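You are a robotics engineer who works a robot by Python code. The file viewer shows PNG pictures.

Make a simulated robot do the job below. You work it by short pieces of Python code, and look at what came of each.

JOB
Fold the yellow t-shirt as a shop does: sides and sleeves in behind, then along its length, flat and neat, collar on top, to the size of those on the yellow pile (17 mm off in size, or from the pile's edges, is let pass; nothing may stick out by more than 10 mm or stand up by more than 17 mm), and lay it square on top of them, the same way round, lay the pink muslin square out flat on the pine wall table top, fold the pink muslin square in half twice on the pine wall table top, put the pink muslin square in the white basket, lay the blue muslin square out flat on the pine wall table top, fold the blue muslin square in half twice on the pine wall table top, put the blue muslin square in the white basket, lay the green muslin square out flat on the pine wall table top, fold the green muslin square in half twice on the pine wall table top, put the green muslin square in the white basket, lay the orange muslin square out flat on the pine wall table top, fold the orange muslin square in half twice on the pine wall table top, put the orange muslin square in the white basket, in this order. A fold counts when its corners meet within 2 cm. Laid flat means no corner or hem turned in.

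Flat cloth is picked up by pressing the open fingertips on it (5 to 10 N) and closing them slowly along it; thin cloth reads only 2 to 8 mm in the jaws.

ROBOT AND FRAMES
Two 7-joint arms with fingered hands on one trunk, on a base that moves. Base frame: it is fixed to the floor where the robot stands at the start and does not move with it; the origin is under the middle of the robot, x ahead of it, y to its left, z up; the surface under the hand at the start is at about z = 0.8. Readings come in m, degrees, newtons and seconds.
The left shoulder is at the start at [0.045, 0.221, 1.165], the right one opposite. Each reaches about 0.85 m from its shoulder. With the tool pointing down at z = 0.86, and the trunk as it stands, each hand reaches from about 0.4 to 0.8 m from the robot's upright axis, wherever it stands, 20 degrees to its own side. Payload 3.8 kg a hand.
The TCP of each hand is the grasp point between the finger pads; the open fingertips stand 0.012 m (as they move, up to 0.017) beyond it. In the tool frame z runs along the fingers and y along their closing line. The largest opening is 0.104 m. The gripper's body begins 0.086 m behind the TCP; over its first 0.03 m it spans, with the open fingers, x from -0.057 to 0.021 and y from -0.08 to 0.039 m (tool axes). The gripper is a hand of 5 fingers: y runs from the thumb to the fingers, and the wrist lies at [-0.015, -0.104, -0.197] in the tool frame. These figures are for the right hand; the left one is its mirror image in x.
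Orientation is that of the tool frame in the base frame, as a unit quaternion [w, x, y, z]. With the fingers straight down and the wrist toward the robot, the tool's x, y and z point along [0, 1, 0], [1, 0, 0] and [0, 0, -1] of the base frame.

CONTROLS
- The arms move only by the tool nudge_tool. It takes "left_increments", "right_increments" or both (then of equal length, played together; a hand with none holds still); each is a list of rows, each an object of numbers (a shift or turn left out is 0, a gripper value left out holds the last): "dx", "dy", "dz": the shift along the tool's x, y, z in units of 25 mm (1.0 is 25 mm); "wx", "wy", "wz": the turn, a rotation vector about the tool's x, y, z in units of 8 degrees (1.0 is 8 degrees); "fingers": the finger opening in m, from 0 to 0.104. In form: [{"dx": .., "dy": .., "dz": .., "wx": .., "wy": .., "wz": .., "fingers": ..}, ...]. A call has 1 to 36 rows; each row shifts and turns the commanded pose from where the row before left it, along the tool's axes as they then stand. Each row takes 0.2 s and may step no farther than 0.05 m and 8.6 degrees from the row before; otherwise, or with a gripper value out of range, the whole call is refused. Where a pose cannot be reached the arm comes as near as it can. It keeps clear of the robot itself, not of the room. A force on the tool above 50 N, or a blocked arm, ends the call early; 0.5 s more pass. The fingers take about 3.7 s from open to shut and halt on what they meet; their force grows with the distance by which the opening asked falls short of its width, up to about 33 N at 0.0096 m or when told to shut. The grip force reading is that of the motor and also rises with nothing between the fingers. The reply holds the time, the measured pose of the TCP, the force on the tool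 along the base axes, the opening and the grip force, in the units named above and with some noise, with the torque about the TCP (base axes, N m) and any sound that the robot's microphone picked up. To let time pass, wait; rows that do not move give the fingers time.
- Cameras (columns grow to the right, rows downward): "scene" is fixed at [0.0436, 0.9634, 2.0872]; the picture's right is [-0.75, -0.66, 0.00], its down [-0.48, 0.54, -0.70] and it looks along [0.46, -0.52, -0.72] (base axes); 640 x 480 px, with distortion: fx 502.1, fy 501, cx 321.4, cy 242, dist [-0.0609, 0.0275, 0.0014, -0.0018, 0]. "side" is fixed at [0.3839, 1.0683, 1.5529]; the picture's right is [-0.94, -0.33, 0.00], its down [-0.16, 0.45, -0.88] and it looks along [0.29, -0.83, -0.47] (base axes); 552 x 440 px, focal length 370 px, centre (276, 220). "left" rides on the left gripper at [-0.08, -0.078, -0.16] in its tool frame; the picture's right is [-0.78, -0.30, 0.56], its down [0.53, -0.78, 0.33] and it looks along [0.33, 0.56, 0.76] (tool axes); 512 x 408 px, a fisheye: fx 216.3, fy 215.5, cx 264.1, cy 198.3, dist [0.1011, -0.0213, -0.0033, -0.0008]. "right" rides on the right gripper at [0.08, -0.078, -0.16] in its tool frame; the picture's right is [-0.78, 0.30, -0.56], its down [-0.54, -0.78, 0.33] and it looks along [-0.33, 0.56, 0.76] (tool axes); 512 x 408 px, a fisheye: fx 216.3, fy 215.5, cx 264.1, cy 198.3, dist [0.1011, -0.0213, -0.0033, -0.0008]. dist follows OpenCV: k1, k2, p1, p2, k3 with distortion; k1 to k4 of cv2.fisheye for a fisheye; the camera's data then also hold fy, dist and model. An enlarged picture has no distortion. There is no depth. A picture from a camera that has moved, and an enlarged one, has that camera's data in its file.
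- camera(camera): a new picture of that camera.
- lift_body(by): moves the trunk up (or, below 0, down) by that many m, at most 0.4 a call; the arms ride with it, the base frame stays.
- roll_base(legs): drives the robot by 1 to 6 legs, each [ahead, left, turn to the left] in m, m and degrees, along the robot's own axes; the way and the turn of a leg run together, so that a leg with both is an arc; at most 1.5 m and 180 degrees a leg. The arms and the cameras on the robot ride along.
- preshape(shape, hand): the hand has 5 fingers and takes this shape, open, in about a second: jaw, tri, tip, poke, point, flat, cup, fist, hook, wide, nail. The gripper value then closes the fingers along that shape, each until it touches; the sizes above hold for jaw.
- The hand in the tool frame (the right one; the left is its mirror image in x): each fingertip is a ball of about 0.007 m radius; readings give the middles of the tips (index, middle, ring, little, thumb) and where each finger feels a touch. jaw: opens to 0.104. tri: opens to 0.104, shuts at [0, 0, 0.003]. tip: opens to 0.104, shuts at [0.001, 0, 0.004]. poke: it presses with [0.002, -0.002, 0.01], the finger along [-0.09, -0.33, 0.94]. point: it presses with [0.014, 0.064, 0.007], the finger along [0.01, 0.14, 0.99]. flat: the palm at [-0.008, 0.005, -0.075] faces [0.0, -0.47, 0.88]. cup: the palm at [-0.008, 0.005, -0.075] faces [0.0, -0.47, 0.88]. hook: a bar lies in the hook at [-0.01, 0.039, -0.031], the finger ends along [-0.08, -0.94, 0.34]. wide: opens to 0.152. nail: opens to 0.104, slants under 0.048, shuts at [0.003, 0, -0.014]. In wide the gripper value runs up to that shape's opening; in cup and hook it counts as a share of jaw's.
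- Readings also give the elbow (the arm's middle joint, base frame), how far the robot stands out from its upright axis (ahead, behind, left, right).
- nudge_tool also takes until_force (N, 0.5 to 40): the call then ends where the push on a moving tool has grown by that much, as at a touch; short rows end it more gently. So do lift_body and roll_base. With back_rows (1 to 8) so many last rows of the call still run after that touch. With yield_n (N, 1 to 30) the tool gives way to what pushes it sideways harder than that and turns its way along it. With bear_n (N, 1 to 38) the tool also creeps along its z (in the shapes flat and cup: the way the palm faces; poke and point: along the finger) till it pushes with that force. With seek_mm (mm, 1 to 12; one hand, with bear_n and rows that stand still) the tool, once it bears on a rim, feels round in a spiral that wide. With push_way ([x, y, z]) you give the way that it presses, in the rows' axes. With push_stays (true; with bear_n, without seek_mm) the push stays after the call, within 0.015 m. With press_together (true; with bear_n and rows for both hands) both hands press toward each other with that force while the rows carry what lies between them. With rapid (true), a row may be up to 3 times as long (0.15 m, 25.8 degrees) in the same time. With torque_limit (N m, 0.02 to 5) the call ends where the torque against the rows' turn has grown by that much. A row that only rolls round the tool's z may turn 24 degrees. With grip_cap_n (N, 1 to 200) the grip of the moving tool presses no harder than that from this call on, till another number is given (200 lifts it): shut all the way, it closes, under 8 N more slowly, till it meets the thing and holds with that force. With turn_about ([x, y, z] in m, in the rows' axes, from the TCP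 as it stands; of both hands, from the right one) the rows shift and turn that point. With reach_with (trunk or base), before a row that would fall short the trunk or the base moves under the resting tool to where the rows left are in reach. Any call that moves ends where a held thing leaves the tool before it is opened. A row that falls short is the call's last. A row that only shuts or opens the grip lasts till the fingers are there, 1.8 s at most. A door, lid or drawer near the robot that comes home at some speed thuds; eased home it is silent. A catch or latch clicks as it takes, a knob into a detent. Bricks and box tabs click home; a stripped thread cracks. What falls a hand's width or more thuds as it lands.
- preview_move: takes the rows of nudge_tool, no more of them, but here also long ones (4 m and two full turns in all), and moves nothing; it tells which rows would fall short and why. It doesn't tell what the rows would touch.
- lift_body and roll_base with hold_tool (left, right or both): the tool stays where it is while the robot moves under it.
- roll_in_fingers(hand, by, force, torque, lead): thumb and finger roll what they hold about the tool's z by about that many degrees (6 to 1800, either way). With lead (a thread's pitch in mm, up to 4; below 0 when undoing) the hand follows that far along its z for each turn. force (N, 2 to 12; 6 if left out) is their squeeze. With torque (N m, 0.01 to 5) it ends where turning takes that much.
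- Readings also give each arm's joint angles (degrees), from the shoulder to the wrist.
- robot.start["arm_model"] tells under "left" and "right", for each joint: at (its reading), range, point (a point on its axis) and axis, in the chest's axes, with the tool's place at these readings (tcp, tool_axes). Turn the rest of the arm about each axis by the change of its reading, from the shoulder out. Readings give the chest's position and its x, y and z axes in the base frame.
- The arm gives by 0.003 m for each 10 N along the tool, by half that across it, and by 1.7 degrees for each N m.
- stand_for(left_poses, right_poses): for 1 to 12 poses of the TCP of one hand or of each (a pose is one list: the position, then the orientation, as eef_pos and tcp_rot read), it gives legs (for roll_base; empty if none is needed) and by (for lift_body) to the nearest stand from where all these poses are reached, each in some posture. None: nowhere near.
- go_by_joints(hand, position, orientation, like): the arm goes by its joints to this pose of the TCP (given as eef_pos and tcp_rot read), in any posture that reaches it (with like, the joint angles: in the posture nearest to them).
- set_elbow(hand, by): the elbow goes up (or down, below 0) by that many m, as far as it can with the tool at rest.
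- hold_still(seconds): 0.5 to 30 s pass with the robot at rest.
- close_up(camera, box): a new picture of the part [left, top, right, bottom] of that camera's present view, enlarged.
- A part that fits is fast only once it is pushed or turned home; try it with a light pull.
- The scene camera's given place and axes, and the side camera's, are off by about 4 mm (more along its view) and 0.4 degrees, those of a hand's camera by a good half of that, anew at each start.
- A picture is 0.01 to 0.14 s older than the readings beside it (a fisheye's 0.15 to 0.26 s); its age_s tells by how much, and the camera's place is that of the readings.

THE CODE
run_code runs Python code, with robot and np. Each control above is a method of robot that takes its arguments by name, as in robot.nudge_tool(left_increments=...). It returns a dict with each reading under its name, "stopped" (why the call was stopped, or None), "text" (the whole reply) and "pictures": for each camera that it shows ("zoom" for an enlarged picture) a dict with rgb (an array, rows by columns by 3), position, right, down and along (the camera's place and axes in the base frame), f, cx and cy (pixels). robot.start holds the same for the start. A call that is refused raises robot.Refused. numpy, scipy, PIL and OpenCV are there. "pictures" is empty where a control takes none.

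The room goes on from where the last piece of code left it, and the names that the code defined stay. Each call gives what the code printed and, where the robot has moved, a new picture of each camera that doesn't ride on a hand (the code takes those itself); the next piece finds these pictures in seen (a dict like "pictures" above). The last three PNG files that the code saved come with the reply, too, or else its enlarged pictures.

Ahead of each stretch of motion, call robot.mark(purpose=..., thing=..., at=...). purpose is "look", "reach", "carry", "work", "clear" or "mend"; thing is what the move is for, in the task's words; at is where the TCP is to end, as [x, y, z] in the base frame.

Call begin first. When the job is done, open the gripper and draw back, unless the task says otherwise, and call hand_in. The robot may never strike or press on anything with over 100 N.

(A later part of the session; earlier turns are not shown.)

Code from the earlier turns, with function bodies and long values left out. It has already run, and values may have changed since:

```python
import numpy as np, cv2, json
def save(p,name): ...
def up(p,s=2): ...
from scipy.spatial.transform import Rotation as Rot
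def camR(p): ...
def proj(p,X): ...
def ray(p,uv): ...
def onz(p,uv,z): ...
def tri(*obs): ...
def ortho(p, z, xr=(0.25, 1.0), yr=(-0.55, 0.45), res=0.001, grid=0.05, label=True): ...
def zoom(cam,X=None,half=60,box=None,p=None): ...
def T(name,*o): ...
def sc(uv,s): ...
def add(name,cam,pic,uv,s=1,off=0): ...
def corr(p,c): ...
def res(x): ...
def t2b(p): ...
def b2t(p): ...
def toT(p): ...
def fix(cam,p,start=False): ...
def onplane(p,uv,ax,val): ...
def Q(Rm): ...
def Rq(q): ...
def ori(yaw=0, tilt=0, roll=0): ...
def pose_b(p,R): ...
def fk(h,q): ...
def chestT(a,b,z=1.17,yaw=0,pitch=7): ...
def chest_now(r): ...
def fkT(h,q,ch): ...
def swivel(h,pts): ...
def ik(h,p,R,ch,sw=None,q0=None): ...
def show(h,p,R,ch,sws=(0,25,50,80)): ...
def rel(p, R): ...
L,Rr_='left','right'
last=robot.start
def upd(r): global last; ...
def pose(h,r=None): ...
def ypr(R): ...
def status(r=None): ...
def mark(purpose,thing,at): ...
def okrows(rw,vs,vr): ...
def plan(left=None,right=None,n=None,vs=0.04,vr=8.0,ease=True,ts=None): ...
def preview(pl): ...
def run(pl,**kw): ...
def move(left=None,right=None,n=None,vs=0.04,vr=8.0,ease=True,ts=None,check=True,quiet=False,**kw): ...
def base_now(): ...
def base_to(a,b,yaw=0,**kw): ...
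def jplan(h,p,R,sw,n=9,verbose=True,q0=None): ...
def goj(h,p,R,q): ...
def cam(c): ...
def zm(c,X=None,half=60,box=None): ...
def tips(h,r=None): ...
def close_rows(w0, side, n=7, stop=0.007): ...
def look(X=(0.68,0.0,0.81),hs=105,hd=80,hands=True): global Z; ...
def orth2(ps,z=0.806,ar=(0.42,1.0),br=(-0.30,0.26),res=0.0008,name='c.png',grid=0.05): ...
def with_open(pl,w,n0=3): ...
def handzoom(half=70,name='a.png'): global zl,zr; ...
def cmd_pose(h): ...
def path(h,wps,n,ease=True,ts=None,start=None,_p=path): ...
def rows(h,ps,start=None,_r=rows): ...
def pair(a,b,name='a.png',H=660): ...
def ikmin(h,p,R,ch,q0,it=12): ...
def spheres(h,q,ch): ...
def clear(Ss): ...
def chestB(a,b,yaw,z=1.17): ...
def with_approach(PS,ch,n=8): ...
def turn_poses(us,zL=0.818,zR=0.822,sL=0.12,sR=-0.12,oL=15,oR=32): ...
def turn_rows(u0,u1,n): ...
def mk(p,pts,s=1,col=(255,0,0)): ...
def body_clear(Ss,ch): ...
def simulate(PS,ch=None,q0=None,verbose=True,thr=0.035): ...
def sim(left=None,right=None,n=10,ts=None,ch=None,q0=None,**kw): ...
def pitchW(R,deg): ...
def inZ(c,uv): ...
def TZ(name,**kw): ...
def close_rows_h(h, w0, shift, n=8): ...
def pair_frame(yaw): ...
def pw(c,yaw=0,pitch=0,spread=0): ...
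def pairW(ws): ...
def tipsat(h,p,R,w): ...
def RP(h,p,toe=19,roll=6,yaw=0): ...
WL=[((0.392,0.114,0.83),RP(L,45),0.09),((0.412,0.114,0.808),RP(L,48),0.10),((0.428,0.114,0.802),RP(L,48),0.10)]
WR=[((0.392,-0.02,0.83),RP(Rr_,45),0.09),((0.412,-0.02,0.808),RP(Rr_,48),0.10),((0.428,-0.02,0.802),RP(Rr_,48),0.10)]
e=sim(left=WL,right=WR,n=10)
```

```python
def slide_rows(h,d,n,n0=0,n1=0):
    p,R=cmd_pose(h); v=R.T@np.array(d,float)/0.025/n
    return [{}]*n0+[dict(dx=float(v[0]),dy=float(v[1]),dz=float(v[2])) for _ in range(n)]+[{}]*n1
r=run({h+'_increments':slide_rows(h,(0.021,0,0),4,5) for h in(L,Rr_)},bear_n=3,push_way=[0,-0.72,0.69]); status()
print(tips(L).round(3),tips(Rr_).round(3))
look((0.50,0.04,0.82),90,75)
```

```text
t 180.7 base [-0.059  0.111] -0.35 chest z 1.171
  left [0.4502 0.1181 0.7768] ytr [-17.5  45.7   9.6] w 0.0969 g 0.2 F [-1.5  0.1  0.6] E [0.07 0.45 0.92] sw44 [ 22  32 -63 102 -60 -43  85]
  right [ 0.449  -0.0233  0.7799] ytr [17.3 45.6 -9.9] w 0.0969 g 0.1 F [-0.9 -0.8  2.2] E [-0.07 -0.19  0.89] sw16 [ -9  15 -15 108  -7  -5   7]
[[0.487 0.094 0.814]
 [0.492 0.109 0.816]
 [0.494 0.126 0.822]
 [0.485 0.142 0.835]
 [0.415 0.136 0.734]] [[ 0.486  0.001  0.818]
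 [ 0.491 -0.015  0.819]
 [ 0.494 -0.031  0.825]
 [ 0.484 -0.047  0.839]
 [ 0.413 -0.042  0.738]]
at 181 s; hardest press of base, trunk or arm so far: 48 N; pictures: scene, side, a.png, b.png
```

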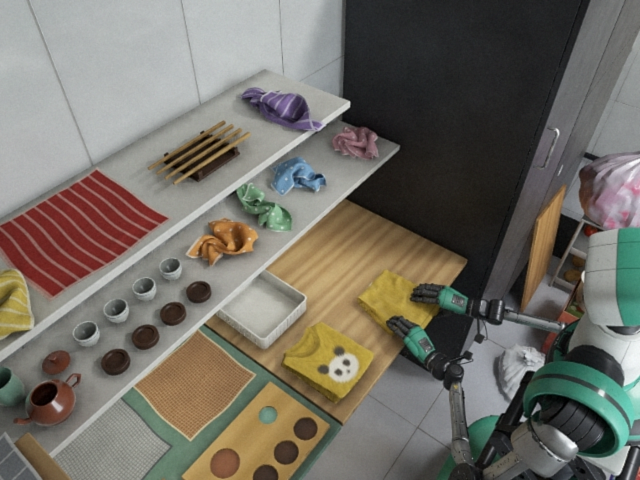

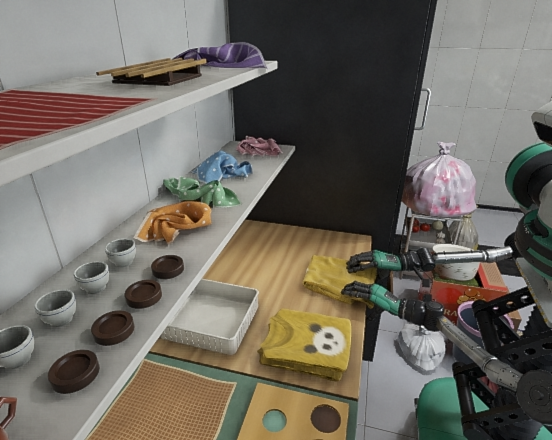

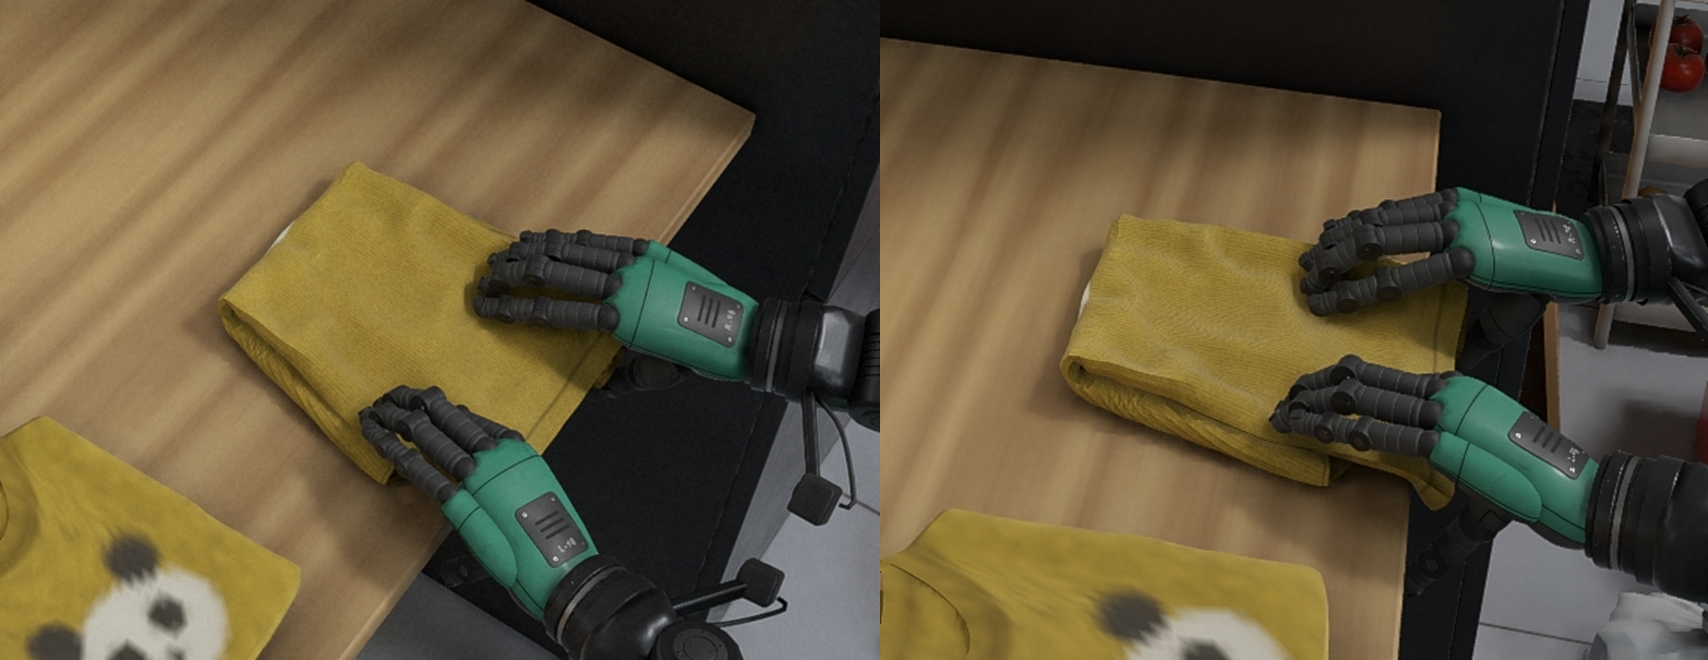

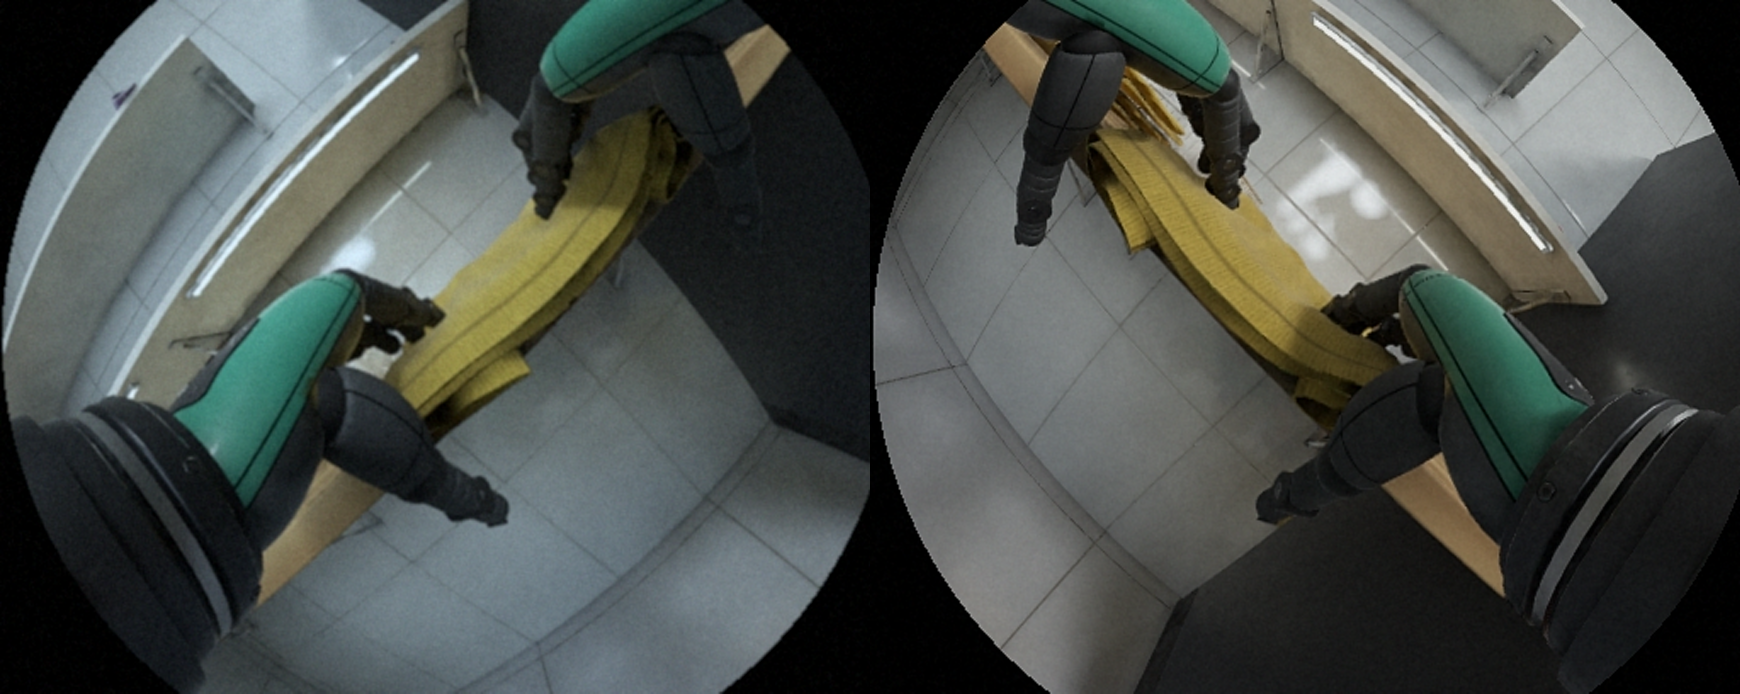

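```python
def by_thumb(h,t,R,w): return (np.array(t)-R@np.array([0,-0.008-w/2,0.002]),R,w)
WL=[by_thumb(L,(0.412,0.128,0.770),RP(L,53),0.072),by_thumb(L,(0.412,0.123,0.793),RP(L,55),0.036),by_thumb(L,(0.412,0.122,0.796),RP(L,55),0.0)]
WR=[by_thumb(Rr_,(0.411,-0.034,0.772),RP(Rr_,53),0.072),by_thumb(Rr_,(0.411,-0.029,0.795),RP(Rr_,55),0.036),by_thumb(Rr_,(0.411,-0.028,0.798),RP(Rr_,55),0.0)]
for w in WL: print(w[0].round(3),tipsat(L,*w).tolist())
e=sim(left=WL,right=WR,n=10)
mark('reach','hem corners of the yellow t-shirt',(0.416,0.047,0.803))
pl=plan(left=WL[:2],right=WR[:2],n=12,ease=False,ts=[0.5,1.0])
print(preview(pl)); run(pl); status()
look((0.46,0.04,0.82),70,55)
```

```text
[0.435 0.114 0.804] [[0.461, 0.094, 0.833], [0.466, 0.11, 0.837], [0.468, 0.126, 0.843], [0.46, 0.142, 0.855], [0.412, 0.128, 0.77]]
[0.425 0.115 0.814] [[0.44, 0.101, 0.83], [0.444, 0.117, 0.834], [0.446, 0.133, 0.84], [0.438, 0.149, 0.851], [0.412, 0.123, 0.793]]
[0.415 0.12  0.803] [[0.42, 0.111, 0.805], [0.425, 0.127, 0.809], [0.427, 0.143, 0.815], [0.418, 0.159, 0.827], [0.412, 0.122, 0.796]]
err {'left': 0.0002, 'right': 0.0001} arm-arm (0.016, 'cam', 'cam', 4) {}
   left [ 18.  35. -64. 108. -72. -48.  89.] sw42 E [0.05 0.47 0.92]
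   right [-18.  13. -12. 114. -10.   3.   4.] sw11 E [-0.11 -0.17  0.9 ]
every row is in reach
t 183.9 base [-0.059  0.111] -0.35 chest z 1.171
  left [0.4246 0.1139 0.8139] ytr [-16.1  51.7  11.9] w 0.036 g 0.0 F [-1.3  0.1  0.1] E [0.06 0.46 0.92] sw41 [ 19  33 -63 109 -68 -47  85]
  right [ 0.4241 -0.0204  0.8149] ytr [ 16.2  51.8 -11.5] w 0.0385 g 6.3 F [ 0.  -0.9 -0.1] E [-0.1  -0.17  0.89] sw11 [-16  13 -12 114 -10   0   5]
at 185 s; hardest press of base, trunk or arm so far: 48 N; pictures: scene, side, a.png, b.png
```

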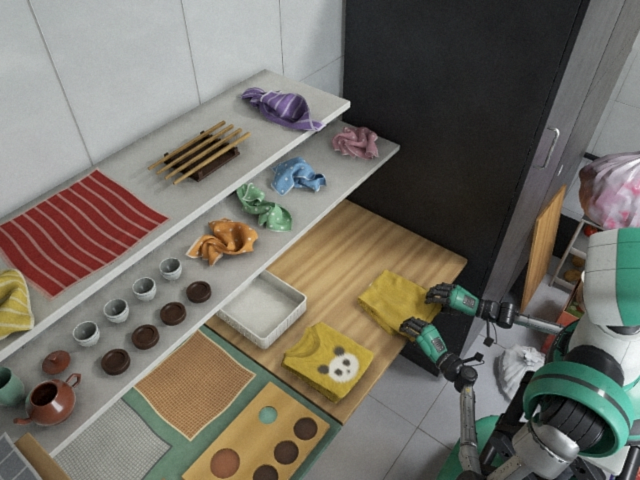

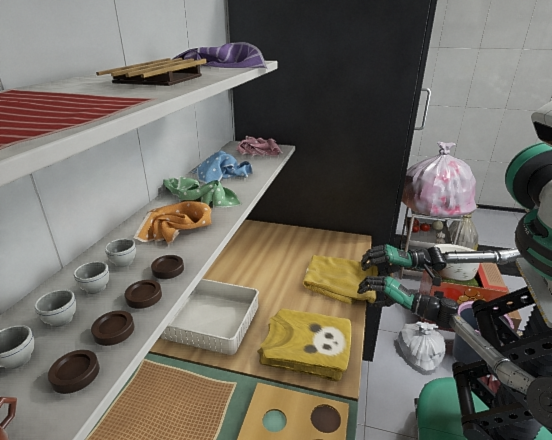

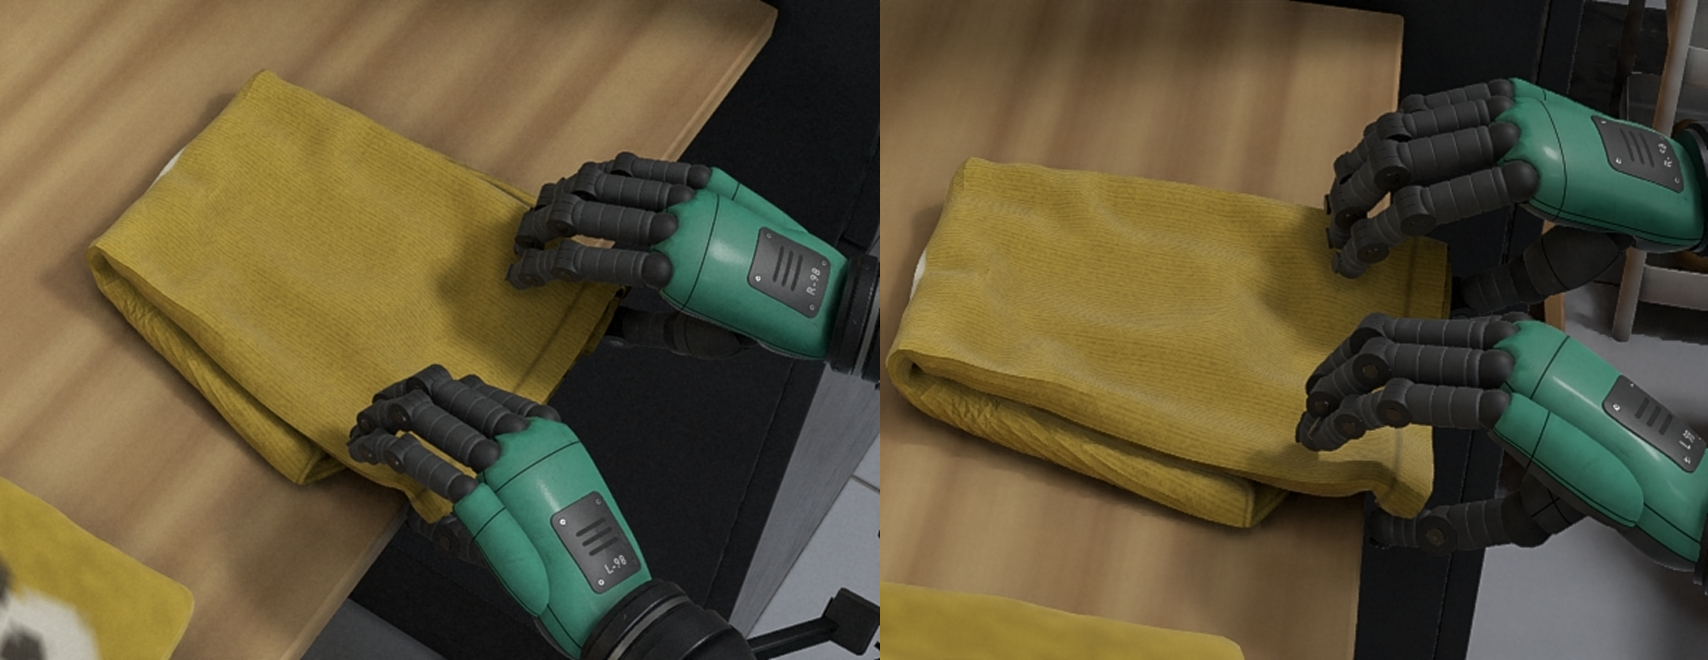

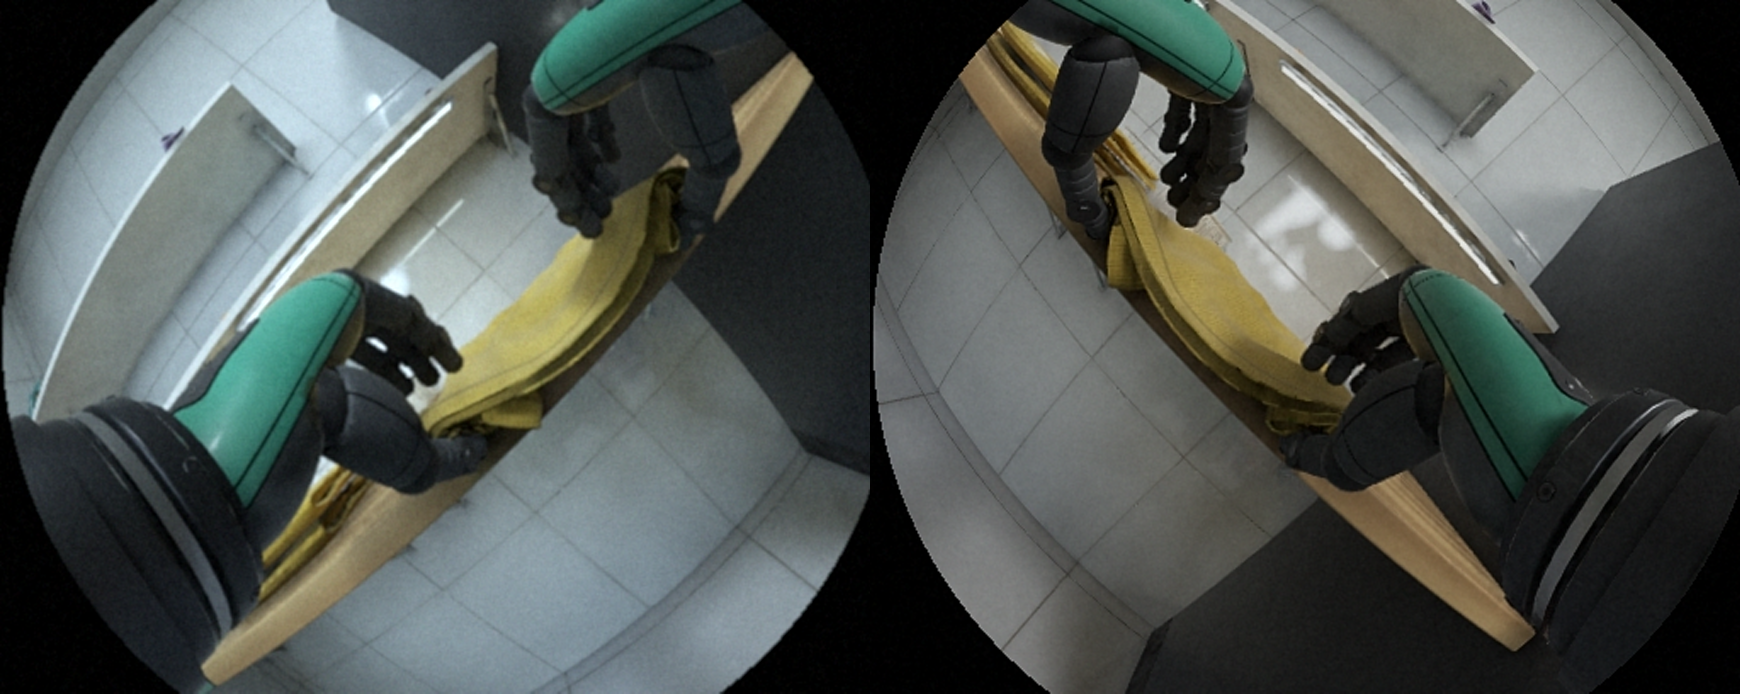

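```python
WL2=by_thumb(L,(0.413,0.121,0.799),RP(L,55),0.004); WR2=by_thumb(Rr_,(0.412,-0.027,0.801),RP(Rr_,55),0.004)
pl=plan(left=[(WL2[0],WL2[1],0.0)],right=[(WR2[0],WR2[1],0.0)],n=7,ease=False)
for k in pl: pl[k]+= [{'fingers':0.0}]*3
run(pl,grip_cap_n=18); status()
look((0.46,0.04,0.82),70,55)
```

```text
t 187.0 base [-0.059  0.111] -0.35 chest z 1.171
  left [0.4172 0.1185 0.809 ] ytr [-16.   52.5  11.9] w 0.0 g 18.3 F [-1.3 -0.5  1.7] E [0.05 0.47 0.92] sw41 [ 18  34 -64 109 -71 -48  88]
  right [ 0.4159 -0.0238  0.8132] ytr [ 16.   52.9 -11.7] w 0.0 g 17.7 F [ 0.7 -0.4  5.4] E [-0.11 -0.17  0.9 ] sw11 [-18  13 -12 114 -10   2   4]
at 187 s; hardest press of base, trunk or arm so far: 48 N; pictures: scene, side, a.png, b.png
```

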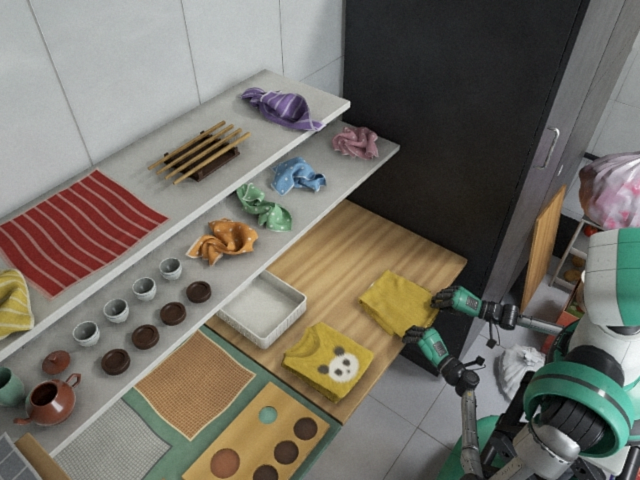

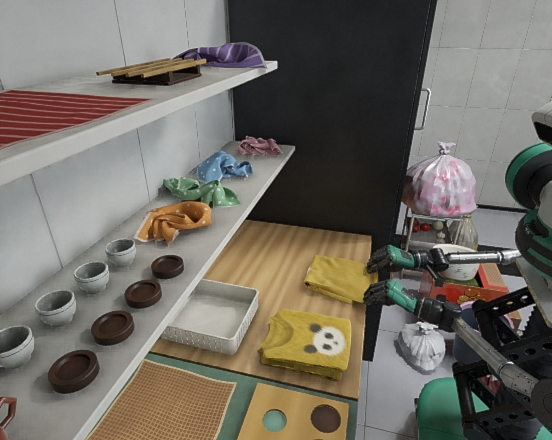

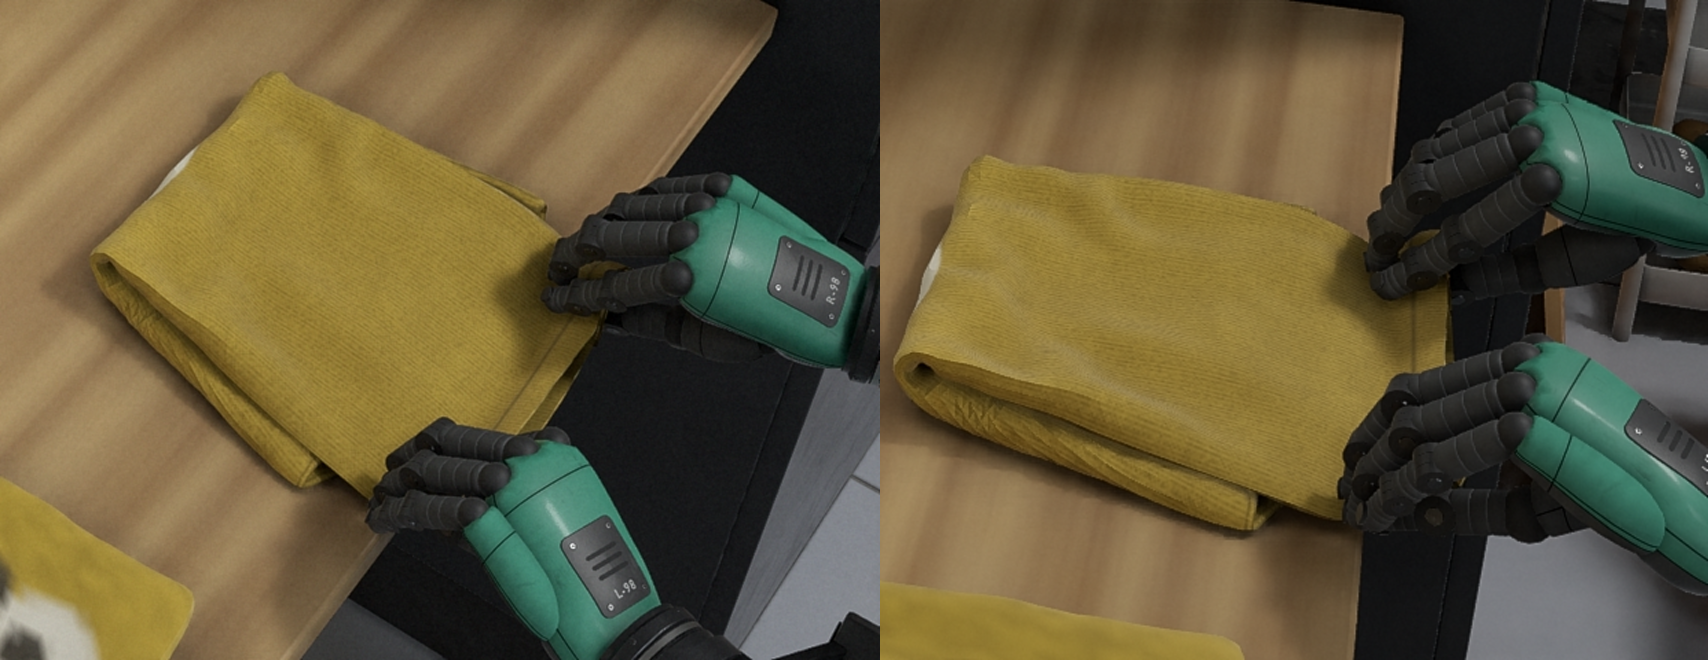

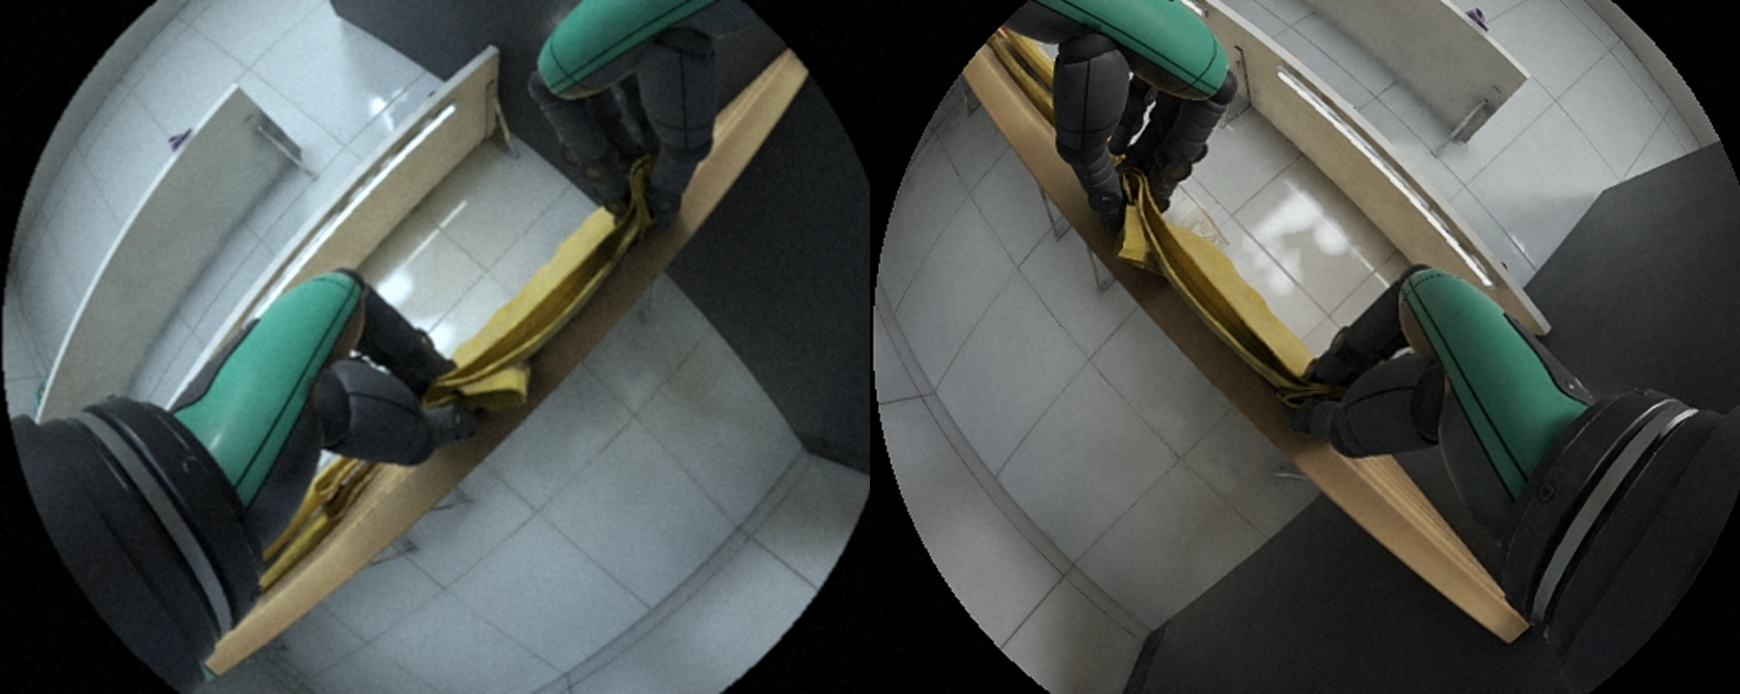

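```python
SEP=0.142
def HP(a,b,z,p,sep=None,yaw=0,w=0.0,toe=19,roll=6):
    sep=sep or SEP; d=np.array([-np.sin(np.radians(yaw)),np.cos(np.radians(yaw)),0])*sep/2
    c=np.array([a,b,z]); return ((c+d+[0,0,-0.0015],RP(L,p,toe,roll,yaw),w),(c-d+[0,0,0.0015],RP(Rr_,p,toe,roll,yaw),w))
def HW(lst):
    P=[HP(*x) if not isinstance(x,dict) else HP(**x) for x in lst]; return dict(left=[p[0] for p in P],right=[p[1] for p in P])
W1=HW([(0.425,0.046,0.85,52),(0.46,0.04,0.92,40),(0.52,0.025,0.97,25)])
e=sim(**W1,n=12)
for bb in (0.111,0.13):
  ch=chestB(0.155,bb,0)
  e2=sim(**HW([(0.80,0.02,0.91,15),(0.85,0.015,0.85,0),(0.868,0.015,0.825,-8)]),n=12,ch=ch,q0=e[3],thr=0.06)
```

```text
err {'left': 0, 'right': 0} arm-arm (0.024, 'cam', 'cam', 10) {}
   left [ 52.  24. -51. 109.  13. -69.  40.] sw48 E [0.2  0.42 0.99]
   right [ 30.  27. -16. 116.  27. -67.   9.] sw31 E [ 0.11 -0.24  0.93]
err {'left': 0.0256, 'right': 0.0027} arm-arm (0.024, 'cam', 'cam', 0) {('left', 'shelf'): (0.011, 'wrist', 7), ('right', 'fridge'): (-0.013, 'elbow', 0), ('right', 'shelf'): (0.008, 'wrist', 7)}
   left [ 76.  -9. -43.  19.  43. -52.   4.] sw38 E [0.47 0.26 1.09]
   right [ 78.   4. -23.  13.  42. -58. -21.] sw24 E [ 0.48 -0.12  1.1 ]
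err {'left': 0.03, 'right': 0.0036} arm-arm (0.024, 'cam', 'cam', 0) {('left', 'shelf'): (0.011, 'wrist', 7), ('right', 'fridge'): (0.003, 'elbow', 0), ('right', 'shelf'): (0.008, 'wrist', 7)}
   left [ 76. -11. -42.  18.  41. -51.   6.] sw36 E [0.47 0.27 1.09]
   right [ 78.   6. -23.  14.  43. -59. -22.] sw24 E [ 0.48 -0.11  1.09]
at 187 s; hardest press of base, trunk or arm so far: 48 N; pictures: none, as the robot has not moved
```

```python
def HP(a,b,z,p,sep=None,yaw=0,w=0.0,toe=19,roll=6,asym=0):
    sep=sep or SEP; d=np.array([-np.sin(np.radians(yaw)),np.cos(np.radians(yaw)),0])*sep/2
    c=np.array([a,b,z]); return ((c+d+[0,0,-0.0015],RP(L,p,toe+asym,roll,yaw),w),(c-d+[0,0,0.0015],RP(Rr_,p,toe-asym,roll,yaw),w))
D=dict
for asym,bb,ba in ((0,0.135,0.19),(10,0.125,0.19),(14,0.125,0.19),(14,0.111,0.19)):
  print('--',asym,bb,ba)
  db=bb-0.111; da=ba+0.059
  W1=HW([(0.425,0.046,0.85,52),D(a=0.46,b=0.04,z=0.91,p=42,asym=asym/2),D(a=0.535,b=0.03-db,z=0.945,p=25,asym=asym)])
  e=sim(**W1,n=12,verbose=False)
  ch=chestB(ba,bb,0)
  e2=sim(**HW([D(a=0.825,b=0.024,z=0.895,p=18,asym=asym),D(a=0.858,b=0.02,z=0.85,p=8,asym=asym),D(a=0.868,b=0.02,z=0.825,p=2,asym=asym)]),n=12,ch=ch,q0=e[3],thr=0.06)
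print({k:v for k,v in last.items() if 'stand' in k or 'out' in k})
```

```text
-- 0 0.135 0.19
err {'left': 0, 'right': 0} arm-arm (0.024, 'cam', 'cam', 0) {('left', 'shelf'): (0.029, 'wrist', 7), ('right', 'fridge'): (-0.002, 'elbow', 0), ('right', 'shelf'): (0.026, 'wrist', 7)}
   left [ 66.  -1. -52.  45.  36. -52.  20.] sw45 E [0.49 0.33 1.03]
   right [ 52.  19. -24.  62.  40. -62.  -8.] sw31 E [ 0.45 -0.17  0.99]
-- 10 0.125 0.19
err {'left': 0.0001, 'right': 0} arm-arm (0.026, 'cam', 'cam', 0) {('left', 'shelf'): (0.022, 'wrist', 6), ('right', 'fridge'): (0.04, 'elbow', 0), ('right', 'shelf'): (0.032, 'wrist', 7)}
   left [ 70.   2. -58.  42.  52. -49.   4.] sw52 E [0.5  0.33 1.05]
   right [ 48.  12. -16.  66.  24. -65.   2.] sw20 E [ 0.44 -0.15  0.97]
-- 14 0.125 0.19
err {'left': 0.0001, 'right': 0} arm-arm (0.028, 'cam', 'cam', 11) {('left', 'shelf'): (0.018, 'wrist', 6), ('right', 'shelf'): (0.033, 'wrist', 8)}
   left [ 71.   2. -59.  39.  58. -48.  -3.] sw54 E [0.5  0.33 1.05]
   right [ 46.   9. -13.  68.  18. -66.   5.] sw16 E [ 0.44 -0.14  0.96]
-- 14 0.111 0.19
err {'left': 0.0001, 'right': 0} arm-arm (0.028, 'cam', 'cam', 11) {('left', 'shelf'): (0.018, 'wrist', 6), ('right', 'fridge'): (0.057, 'elbow', 0), ('right', 'shelf'): (0.033, 'wrist', 8), ('right', 'table'): (0.048, 'elbow', 3)}
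   left [ 71.   4. -60.  42.  59. -49.  -3.] sw55 E [0.5  0.33 1.05]
   right [ 46.   7. -13.  68.  16. -66.   6.] sw14 E [ 0.44 -0.14  0.96]
{"left joints allow a turn about the tool's z of": [300.0, -100.0], "right joints allow a turn about the tool's z of": [10.0, -60.0], 'stands out': [0.5, 0.38, 0.44, 0.34]}
at 187 s; hardest press of base, trunk or arm so far: 48 N; pictures: none, as the robot has not moved
```

```python
mark('mend','yellow t-shirt: open the length fold to narrow the sides',(0.866,0.022,0.826))
asym=12
W1=HW([(0.425,0.046,0.85,52),D(a=0.46,b=0.04,z=0.91,p=42,asym=asym/2),D(a=0.54,b=0.028,z=0.95,p=26,asym=asym)])
move(**W1,n=11)
base_to(0.185,0.115,0)
look((0.65,0.03,0.85),100,80)
```

```text
t 190.1 base [-0.059  0.111] -0.35 chest z 1.171
  left [0.5392 0.0992 0.9486] ytr [-30.5  22.5   7.6] w 0.0 g 18.0 F [-0.7 -0.3  0. ] E [0.21 0.45 1.02] sw58 [ 59  30 -58 103  24 -57  32]
  right [ 0.5408 -0.0422  0.951 ] ytr [ 8.8 25.4  1.9] w 0.0 g 17.4 F [ 0.2 -0.3 -0.1] E [ 0.1  -0.18  0.9 ] sw16 [ 26  13 -13 113  10 -66  12]
t 193.2 base [0.184 0.105] -0.35 chest z 1.171
  left [0.7811 0.105  0.9487] ytr [-30.3  22.6   7.6] w 0.0 g 17.8 F [-0.7 -0.3 -0.4] E [0.45 0.45 1.02] sw58 [ 59  30 -58 103  24 -56  32]
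  right [ 0.7827 -0.0374  0.9518] ytr [ 9.  25.5  1.9] w 0.0 g 17.9 F [-0.3 -0.1  0. ] E [ 0.35 -0.17  0.9 ] sw17 [ 26  13 -13 113  10 -66  12]
at 193 s; hardest press of base, trunk or arm so far: 48 N; pictures: scene, side, a.png, b.png
```

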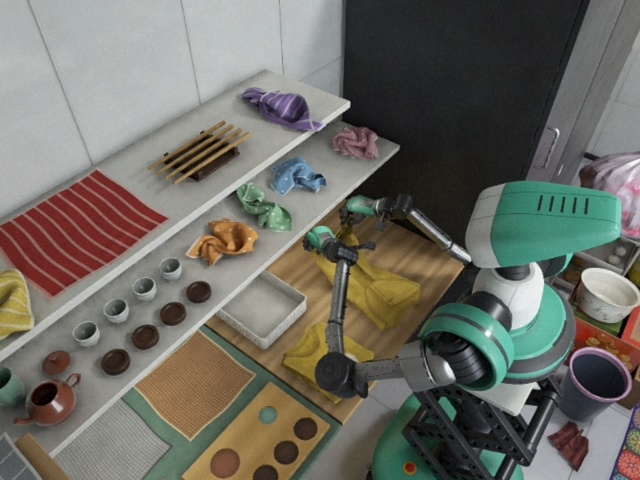

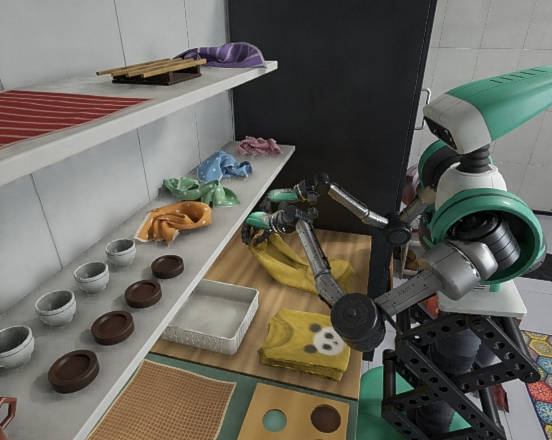

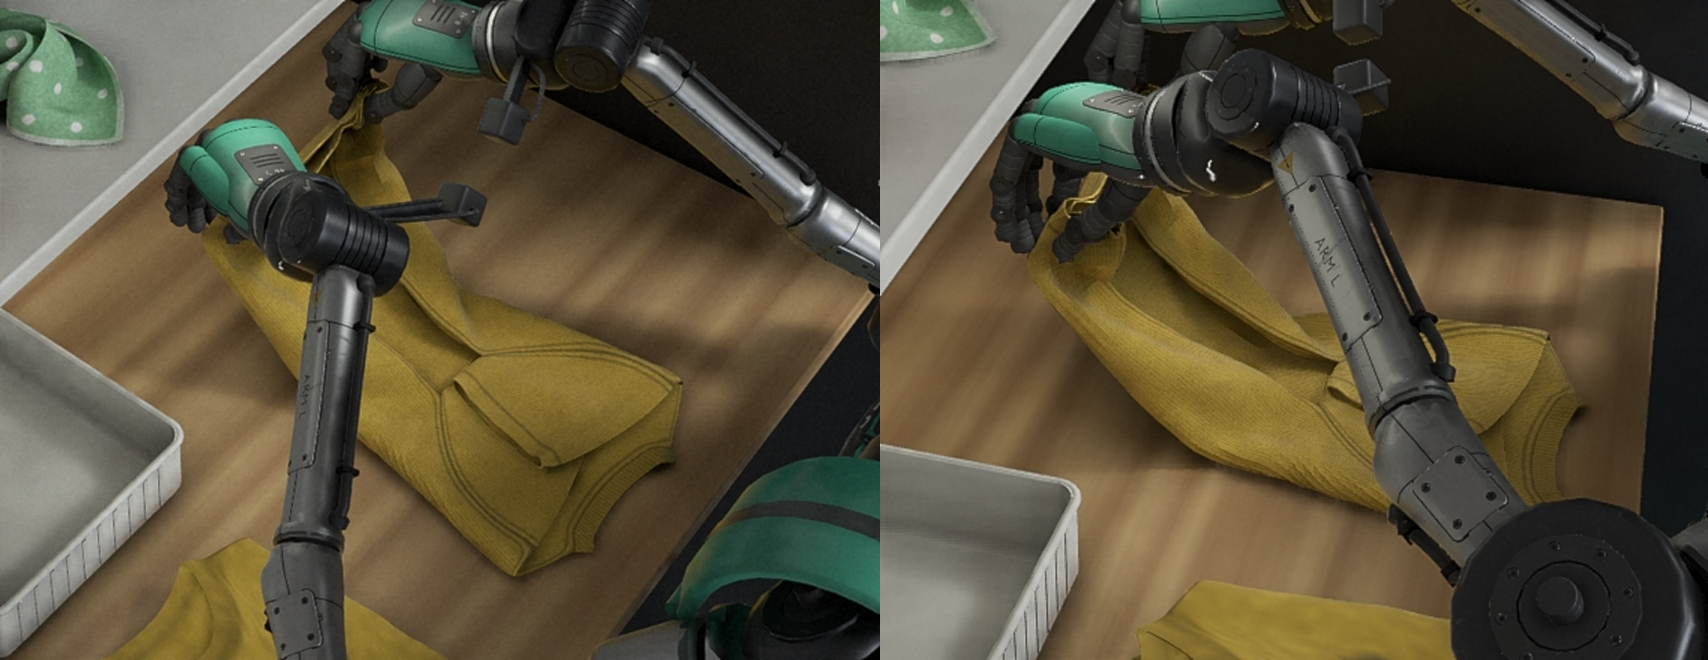

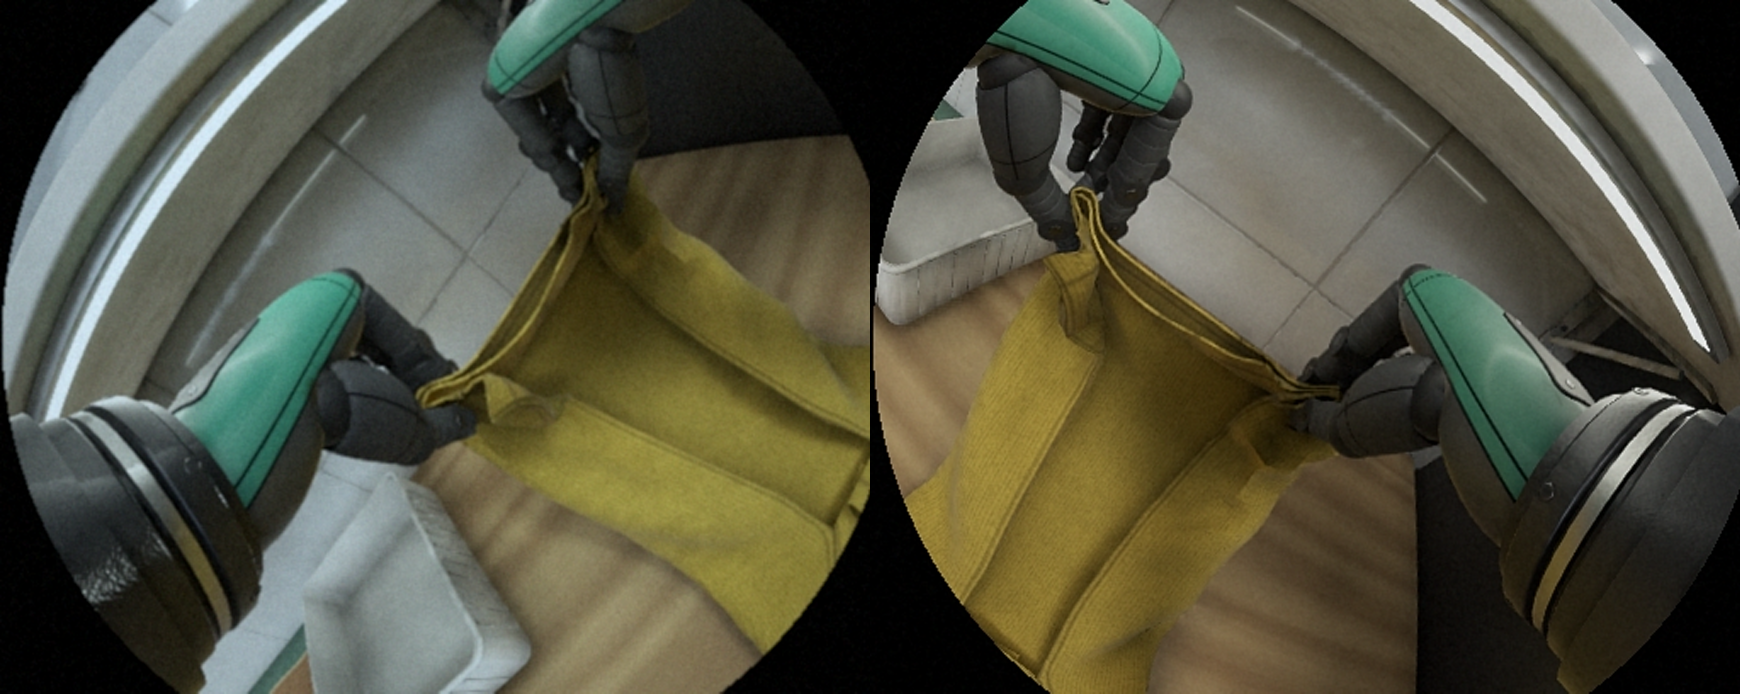

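```python
orth2([Z['scene'],Z['side']],0.808,(0.40,0.92),(-0.15,0.25),0.0006)
for n,uv in (('shL',(515,577)),('shR',(684,383)),('colL',(593,553)),('colR',(677,464)),('pitL',(440,392)),('pitR',(482,354))):
    p,u=inZ('scene',uv); print(n,onz(p,u,0.806).round(3))
```

```text
shL [0.501 0.153 0.806]
shR [ 0.494 -0.072  0.806]
colL [0.468 0.102 0.806]
colR [ 0.46  -0.002  0.806]
pitL [0.634 0.047 0.806]
pitR [ 0.63  -0.003  0.806]
at 193 s; hardest press of base, trunk or arm so far: 48 N; pictures: c.png
```

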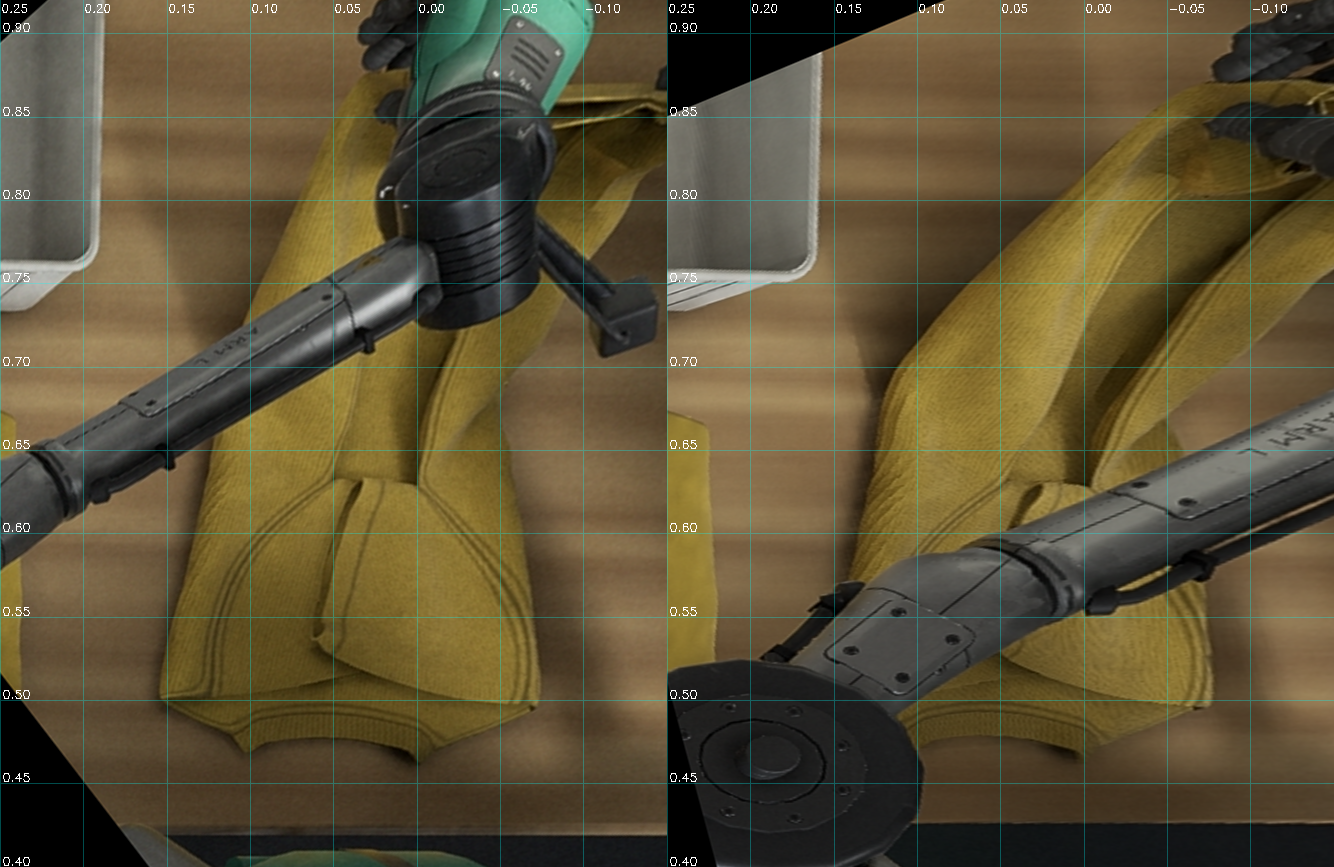

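```python
W2=HW([D(a=0.835,b=0.024,z=0.895,p=20,asym=asym,yaw=-2),D(a=0.868,b=0.018,z=0.85,p=12,asym=asym,yaw=-3),D(a=0.880,b=0.016,z=0.827,p=7,asym=asym,yaw=-3)])
e=sim(**W2,n=12,thr=0.05)
assert min(v[0] for k,v in e[2].items() if k[1] in('shelf','fridge','basket'))>0.015
move(**W2,n=9)
look((0.68,0.03,0.81),100,80)
orth2([Z['scene'],Z['side']],0.808,(0.42,0.96),(-0.15,0.25),0.0006)
```

```text
err {'left': 0.0002, 'right': 0} arm-arm (0.026, 'cam', 'cam', 0) {('left', 'shelf'): (0.022, 'wrist', 6), ('right', 'fridge'): (0.048, 'elbow', 0), ('right', 'shelf'): (0.039, 'palm', 0)}
   left [ 72.   3. -61.  37.  61. -43.  -7.] sw56 E [0.5  0.32 1.05]
   right [ 46.   7. -14.  68.  15. -60.   7.] sw15 E [ 0.43 -0.14  0.96]
t 195.4 base [0.184 0.105] -0.35 chest z 1.171
  left [0.8839 0.0863 0.8251] ytr [-34.5   6.1  -2.6] w 0.0 g 18.2 F [-0.4 -0.2  0.1] E [0.5  0.32 1.05] sw55 [ 71   3 -60  38  60 -43  -8]
  right [ 0.8763 -0.0547  0.8281] ytr [4.7 6.9 5. ] w 0.0 g 18.1 F [-0.2 -0.2  0. ] E [ 0.43 -0.16  0.96] sw23 [ 47  12 -21  68  19 -59  12]
at 196 s; hardest press of base, trunk or arm so far: 48 N; pictures: scene, side, a.png, b.png, c.png
```

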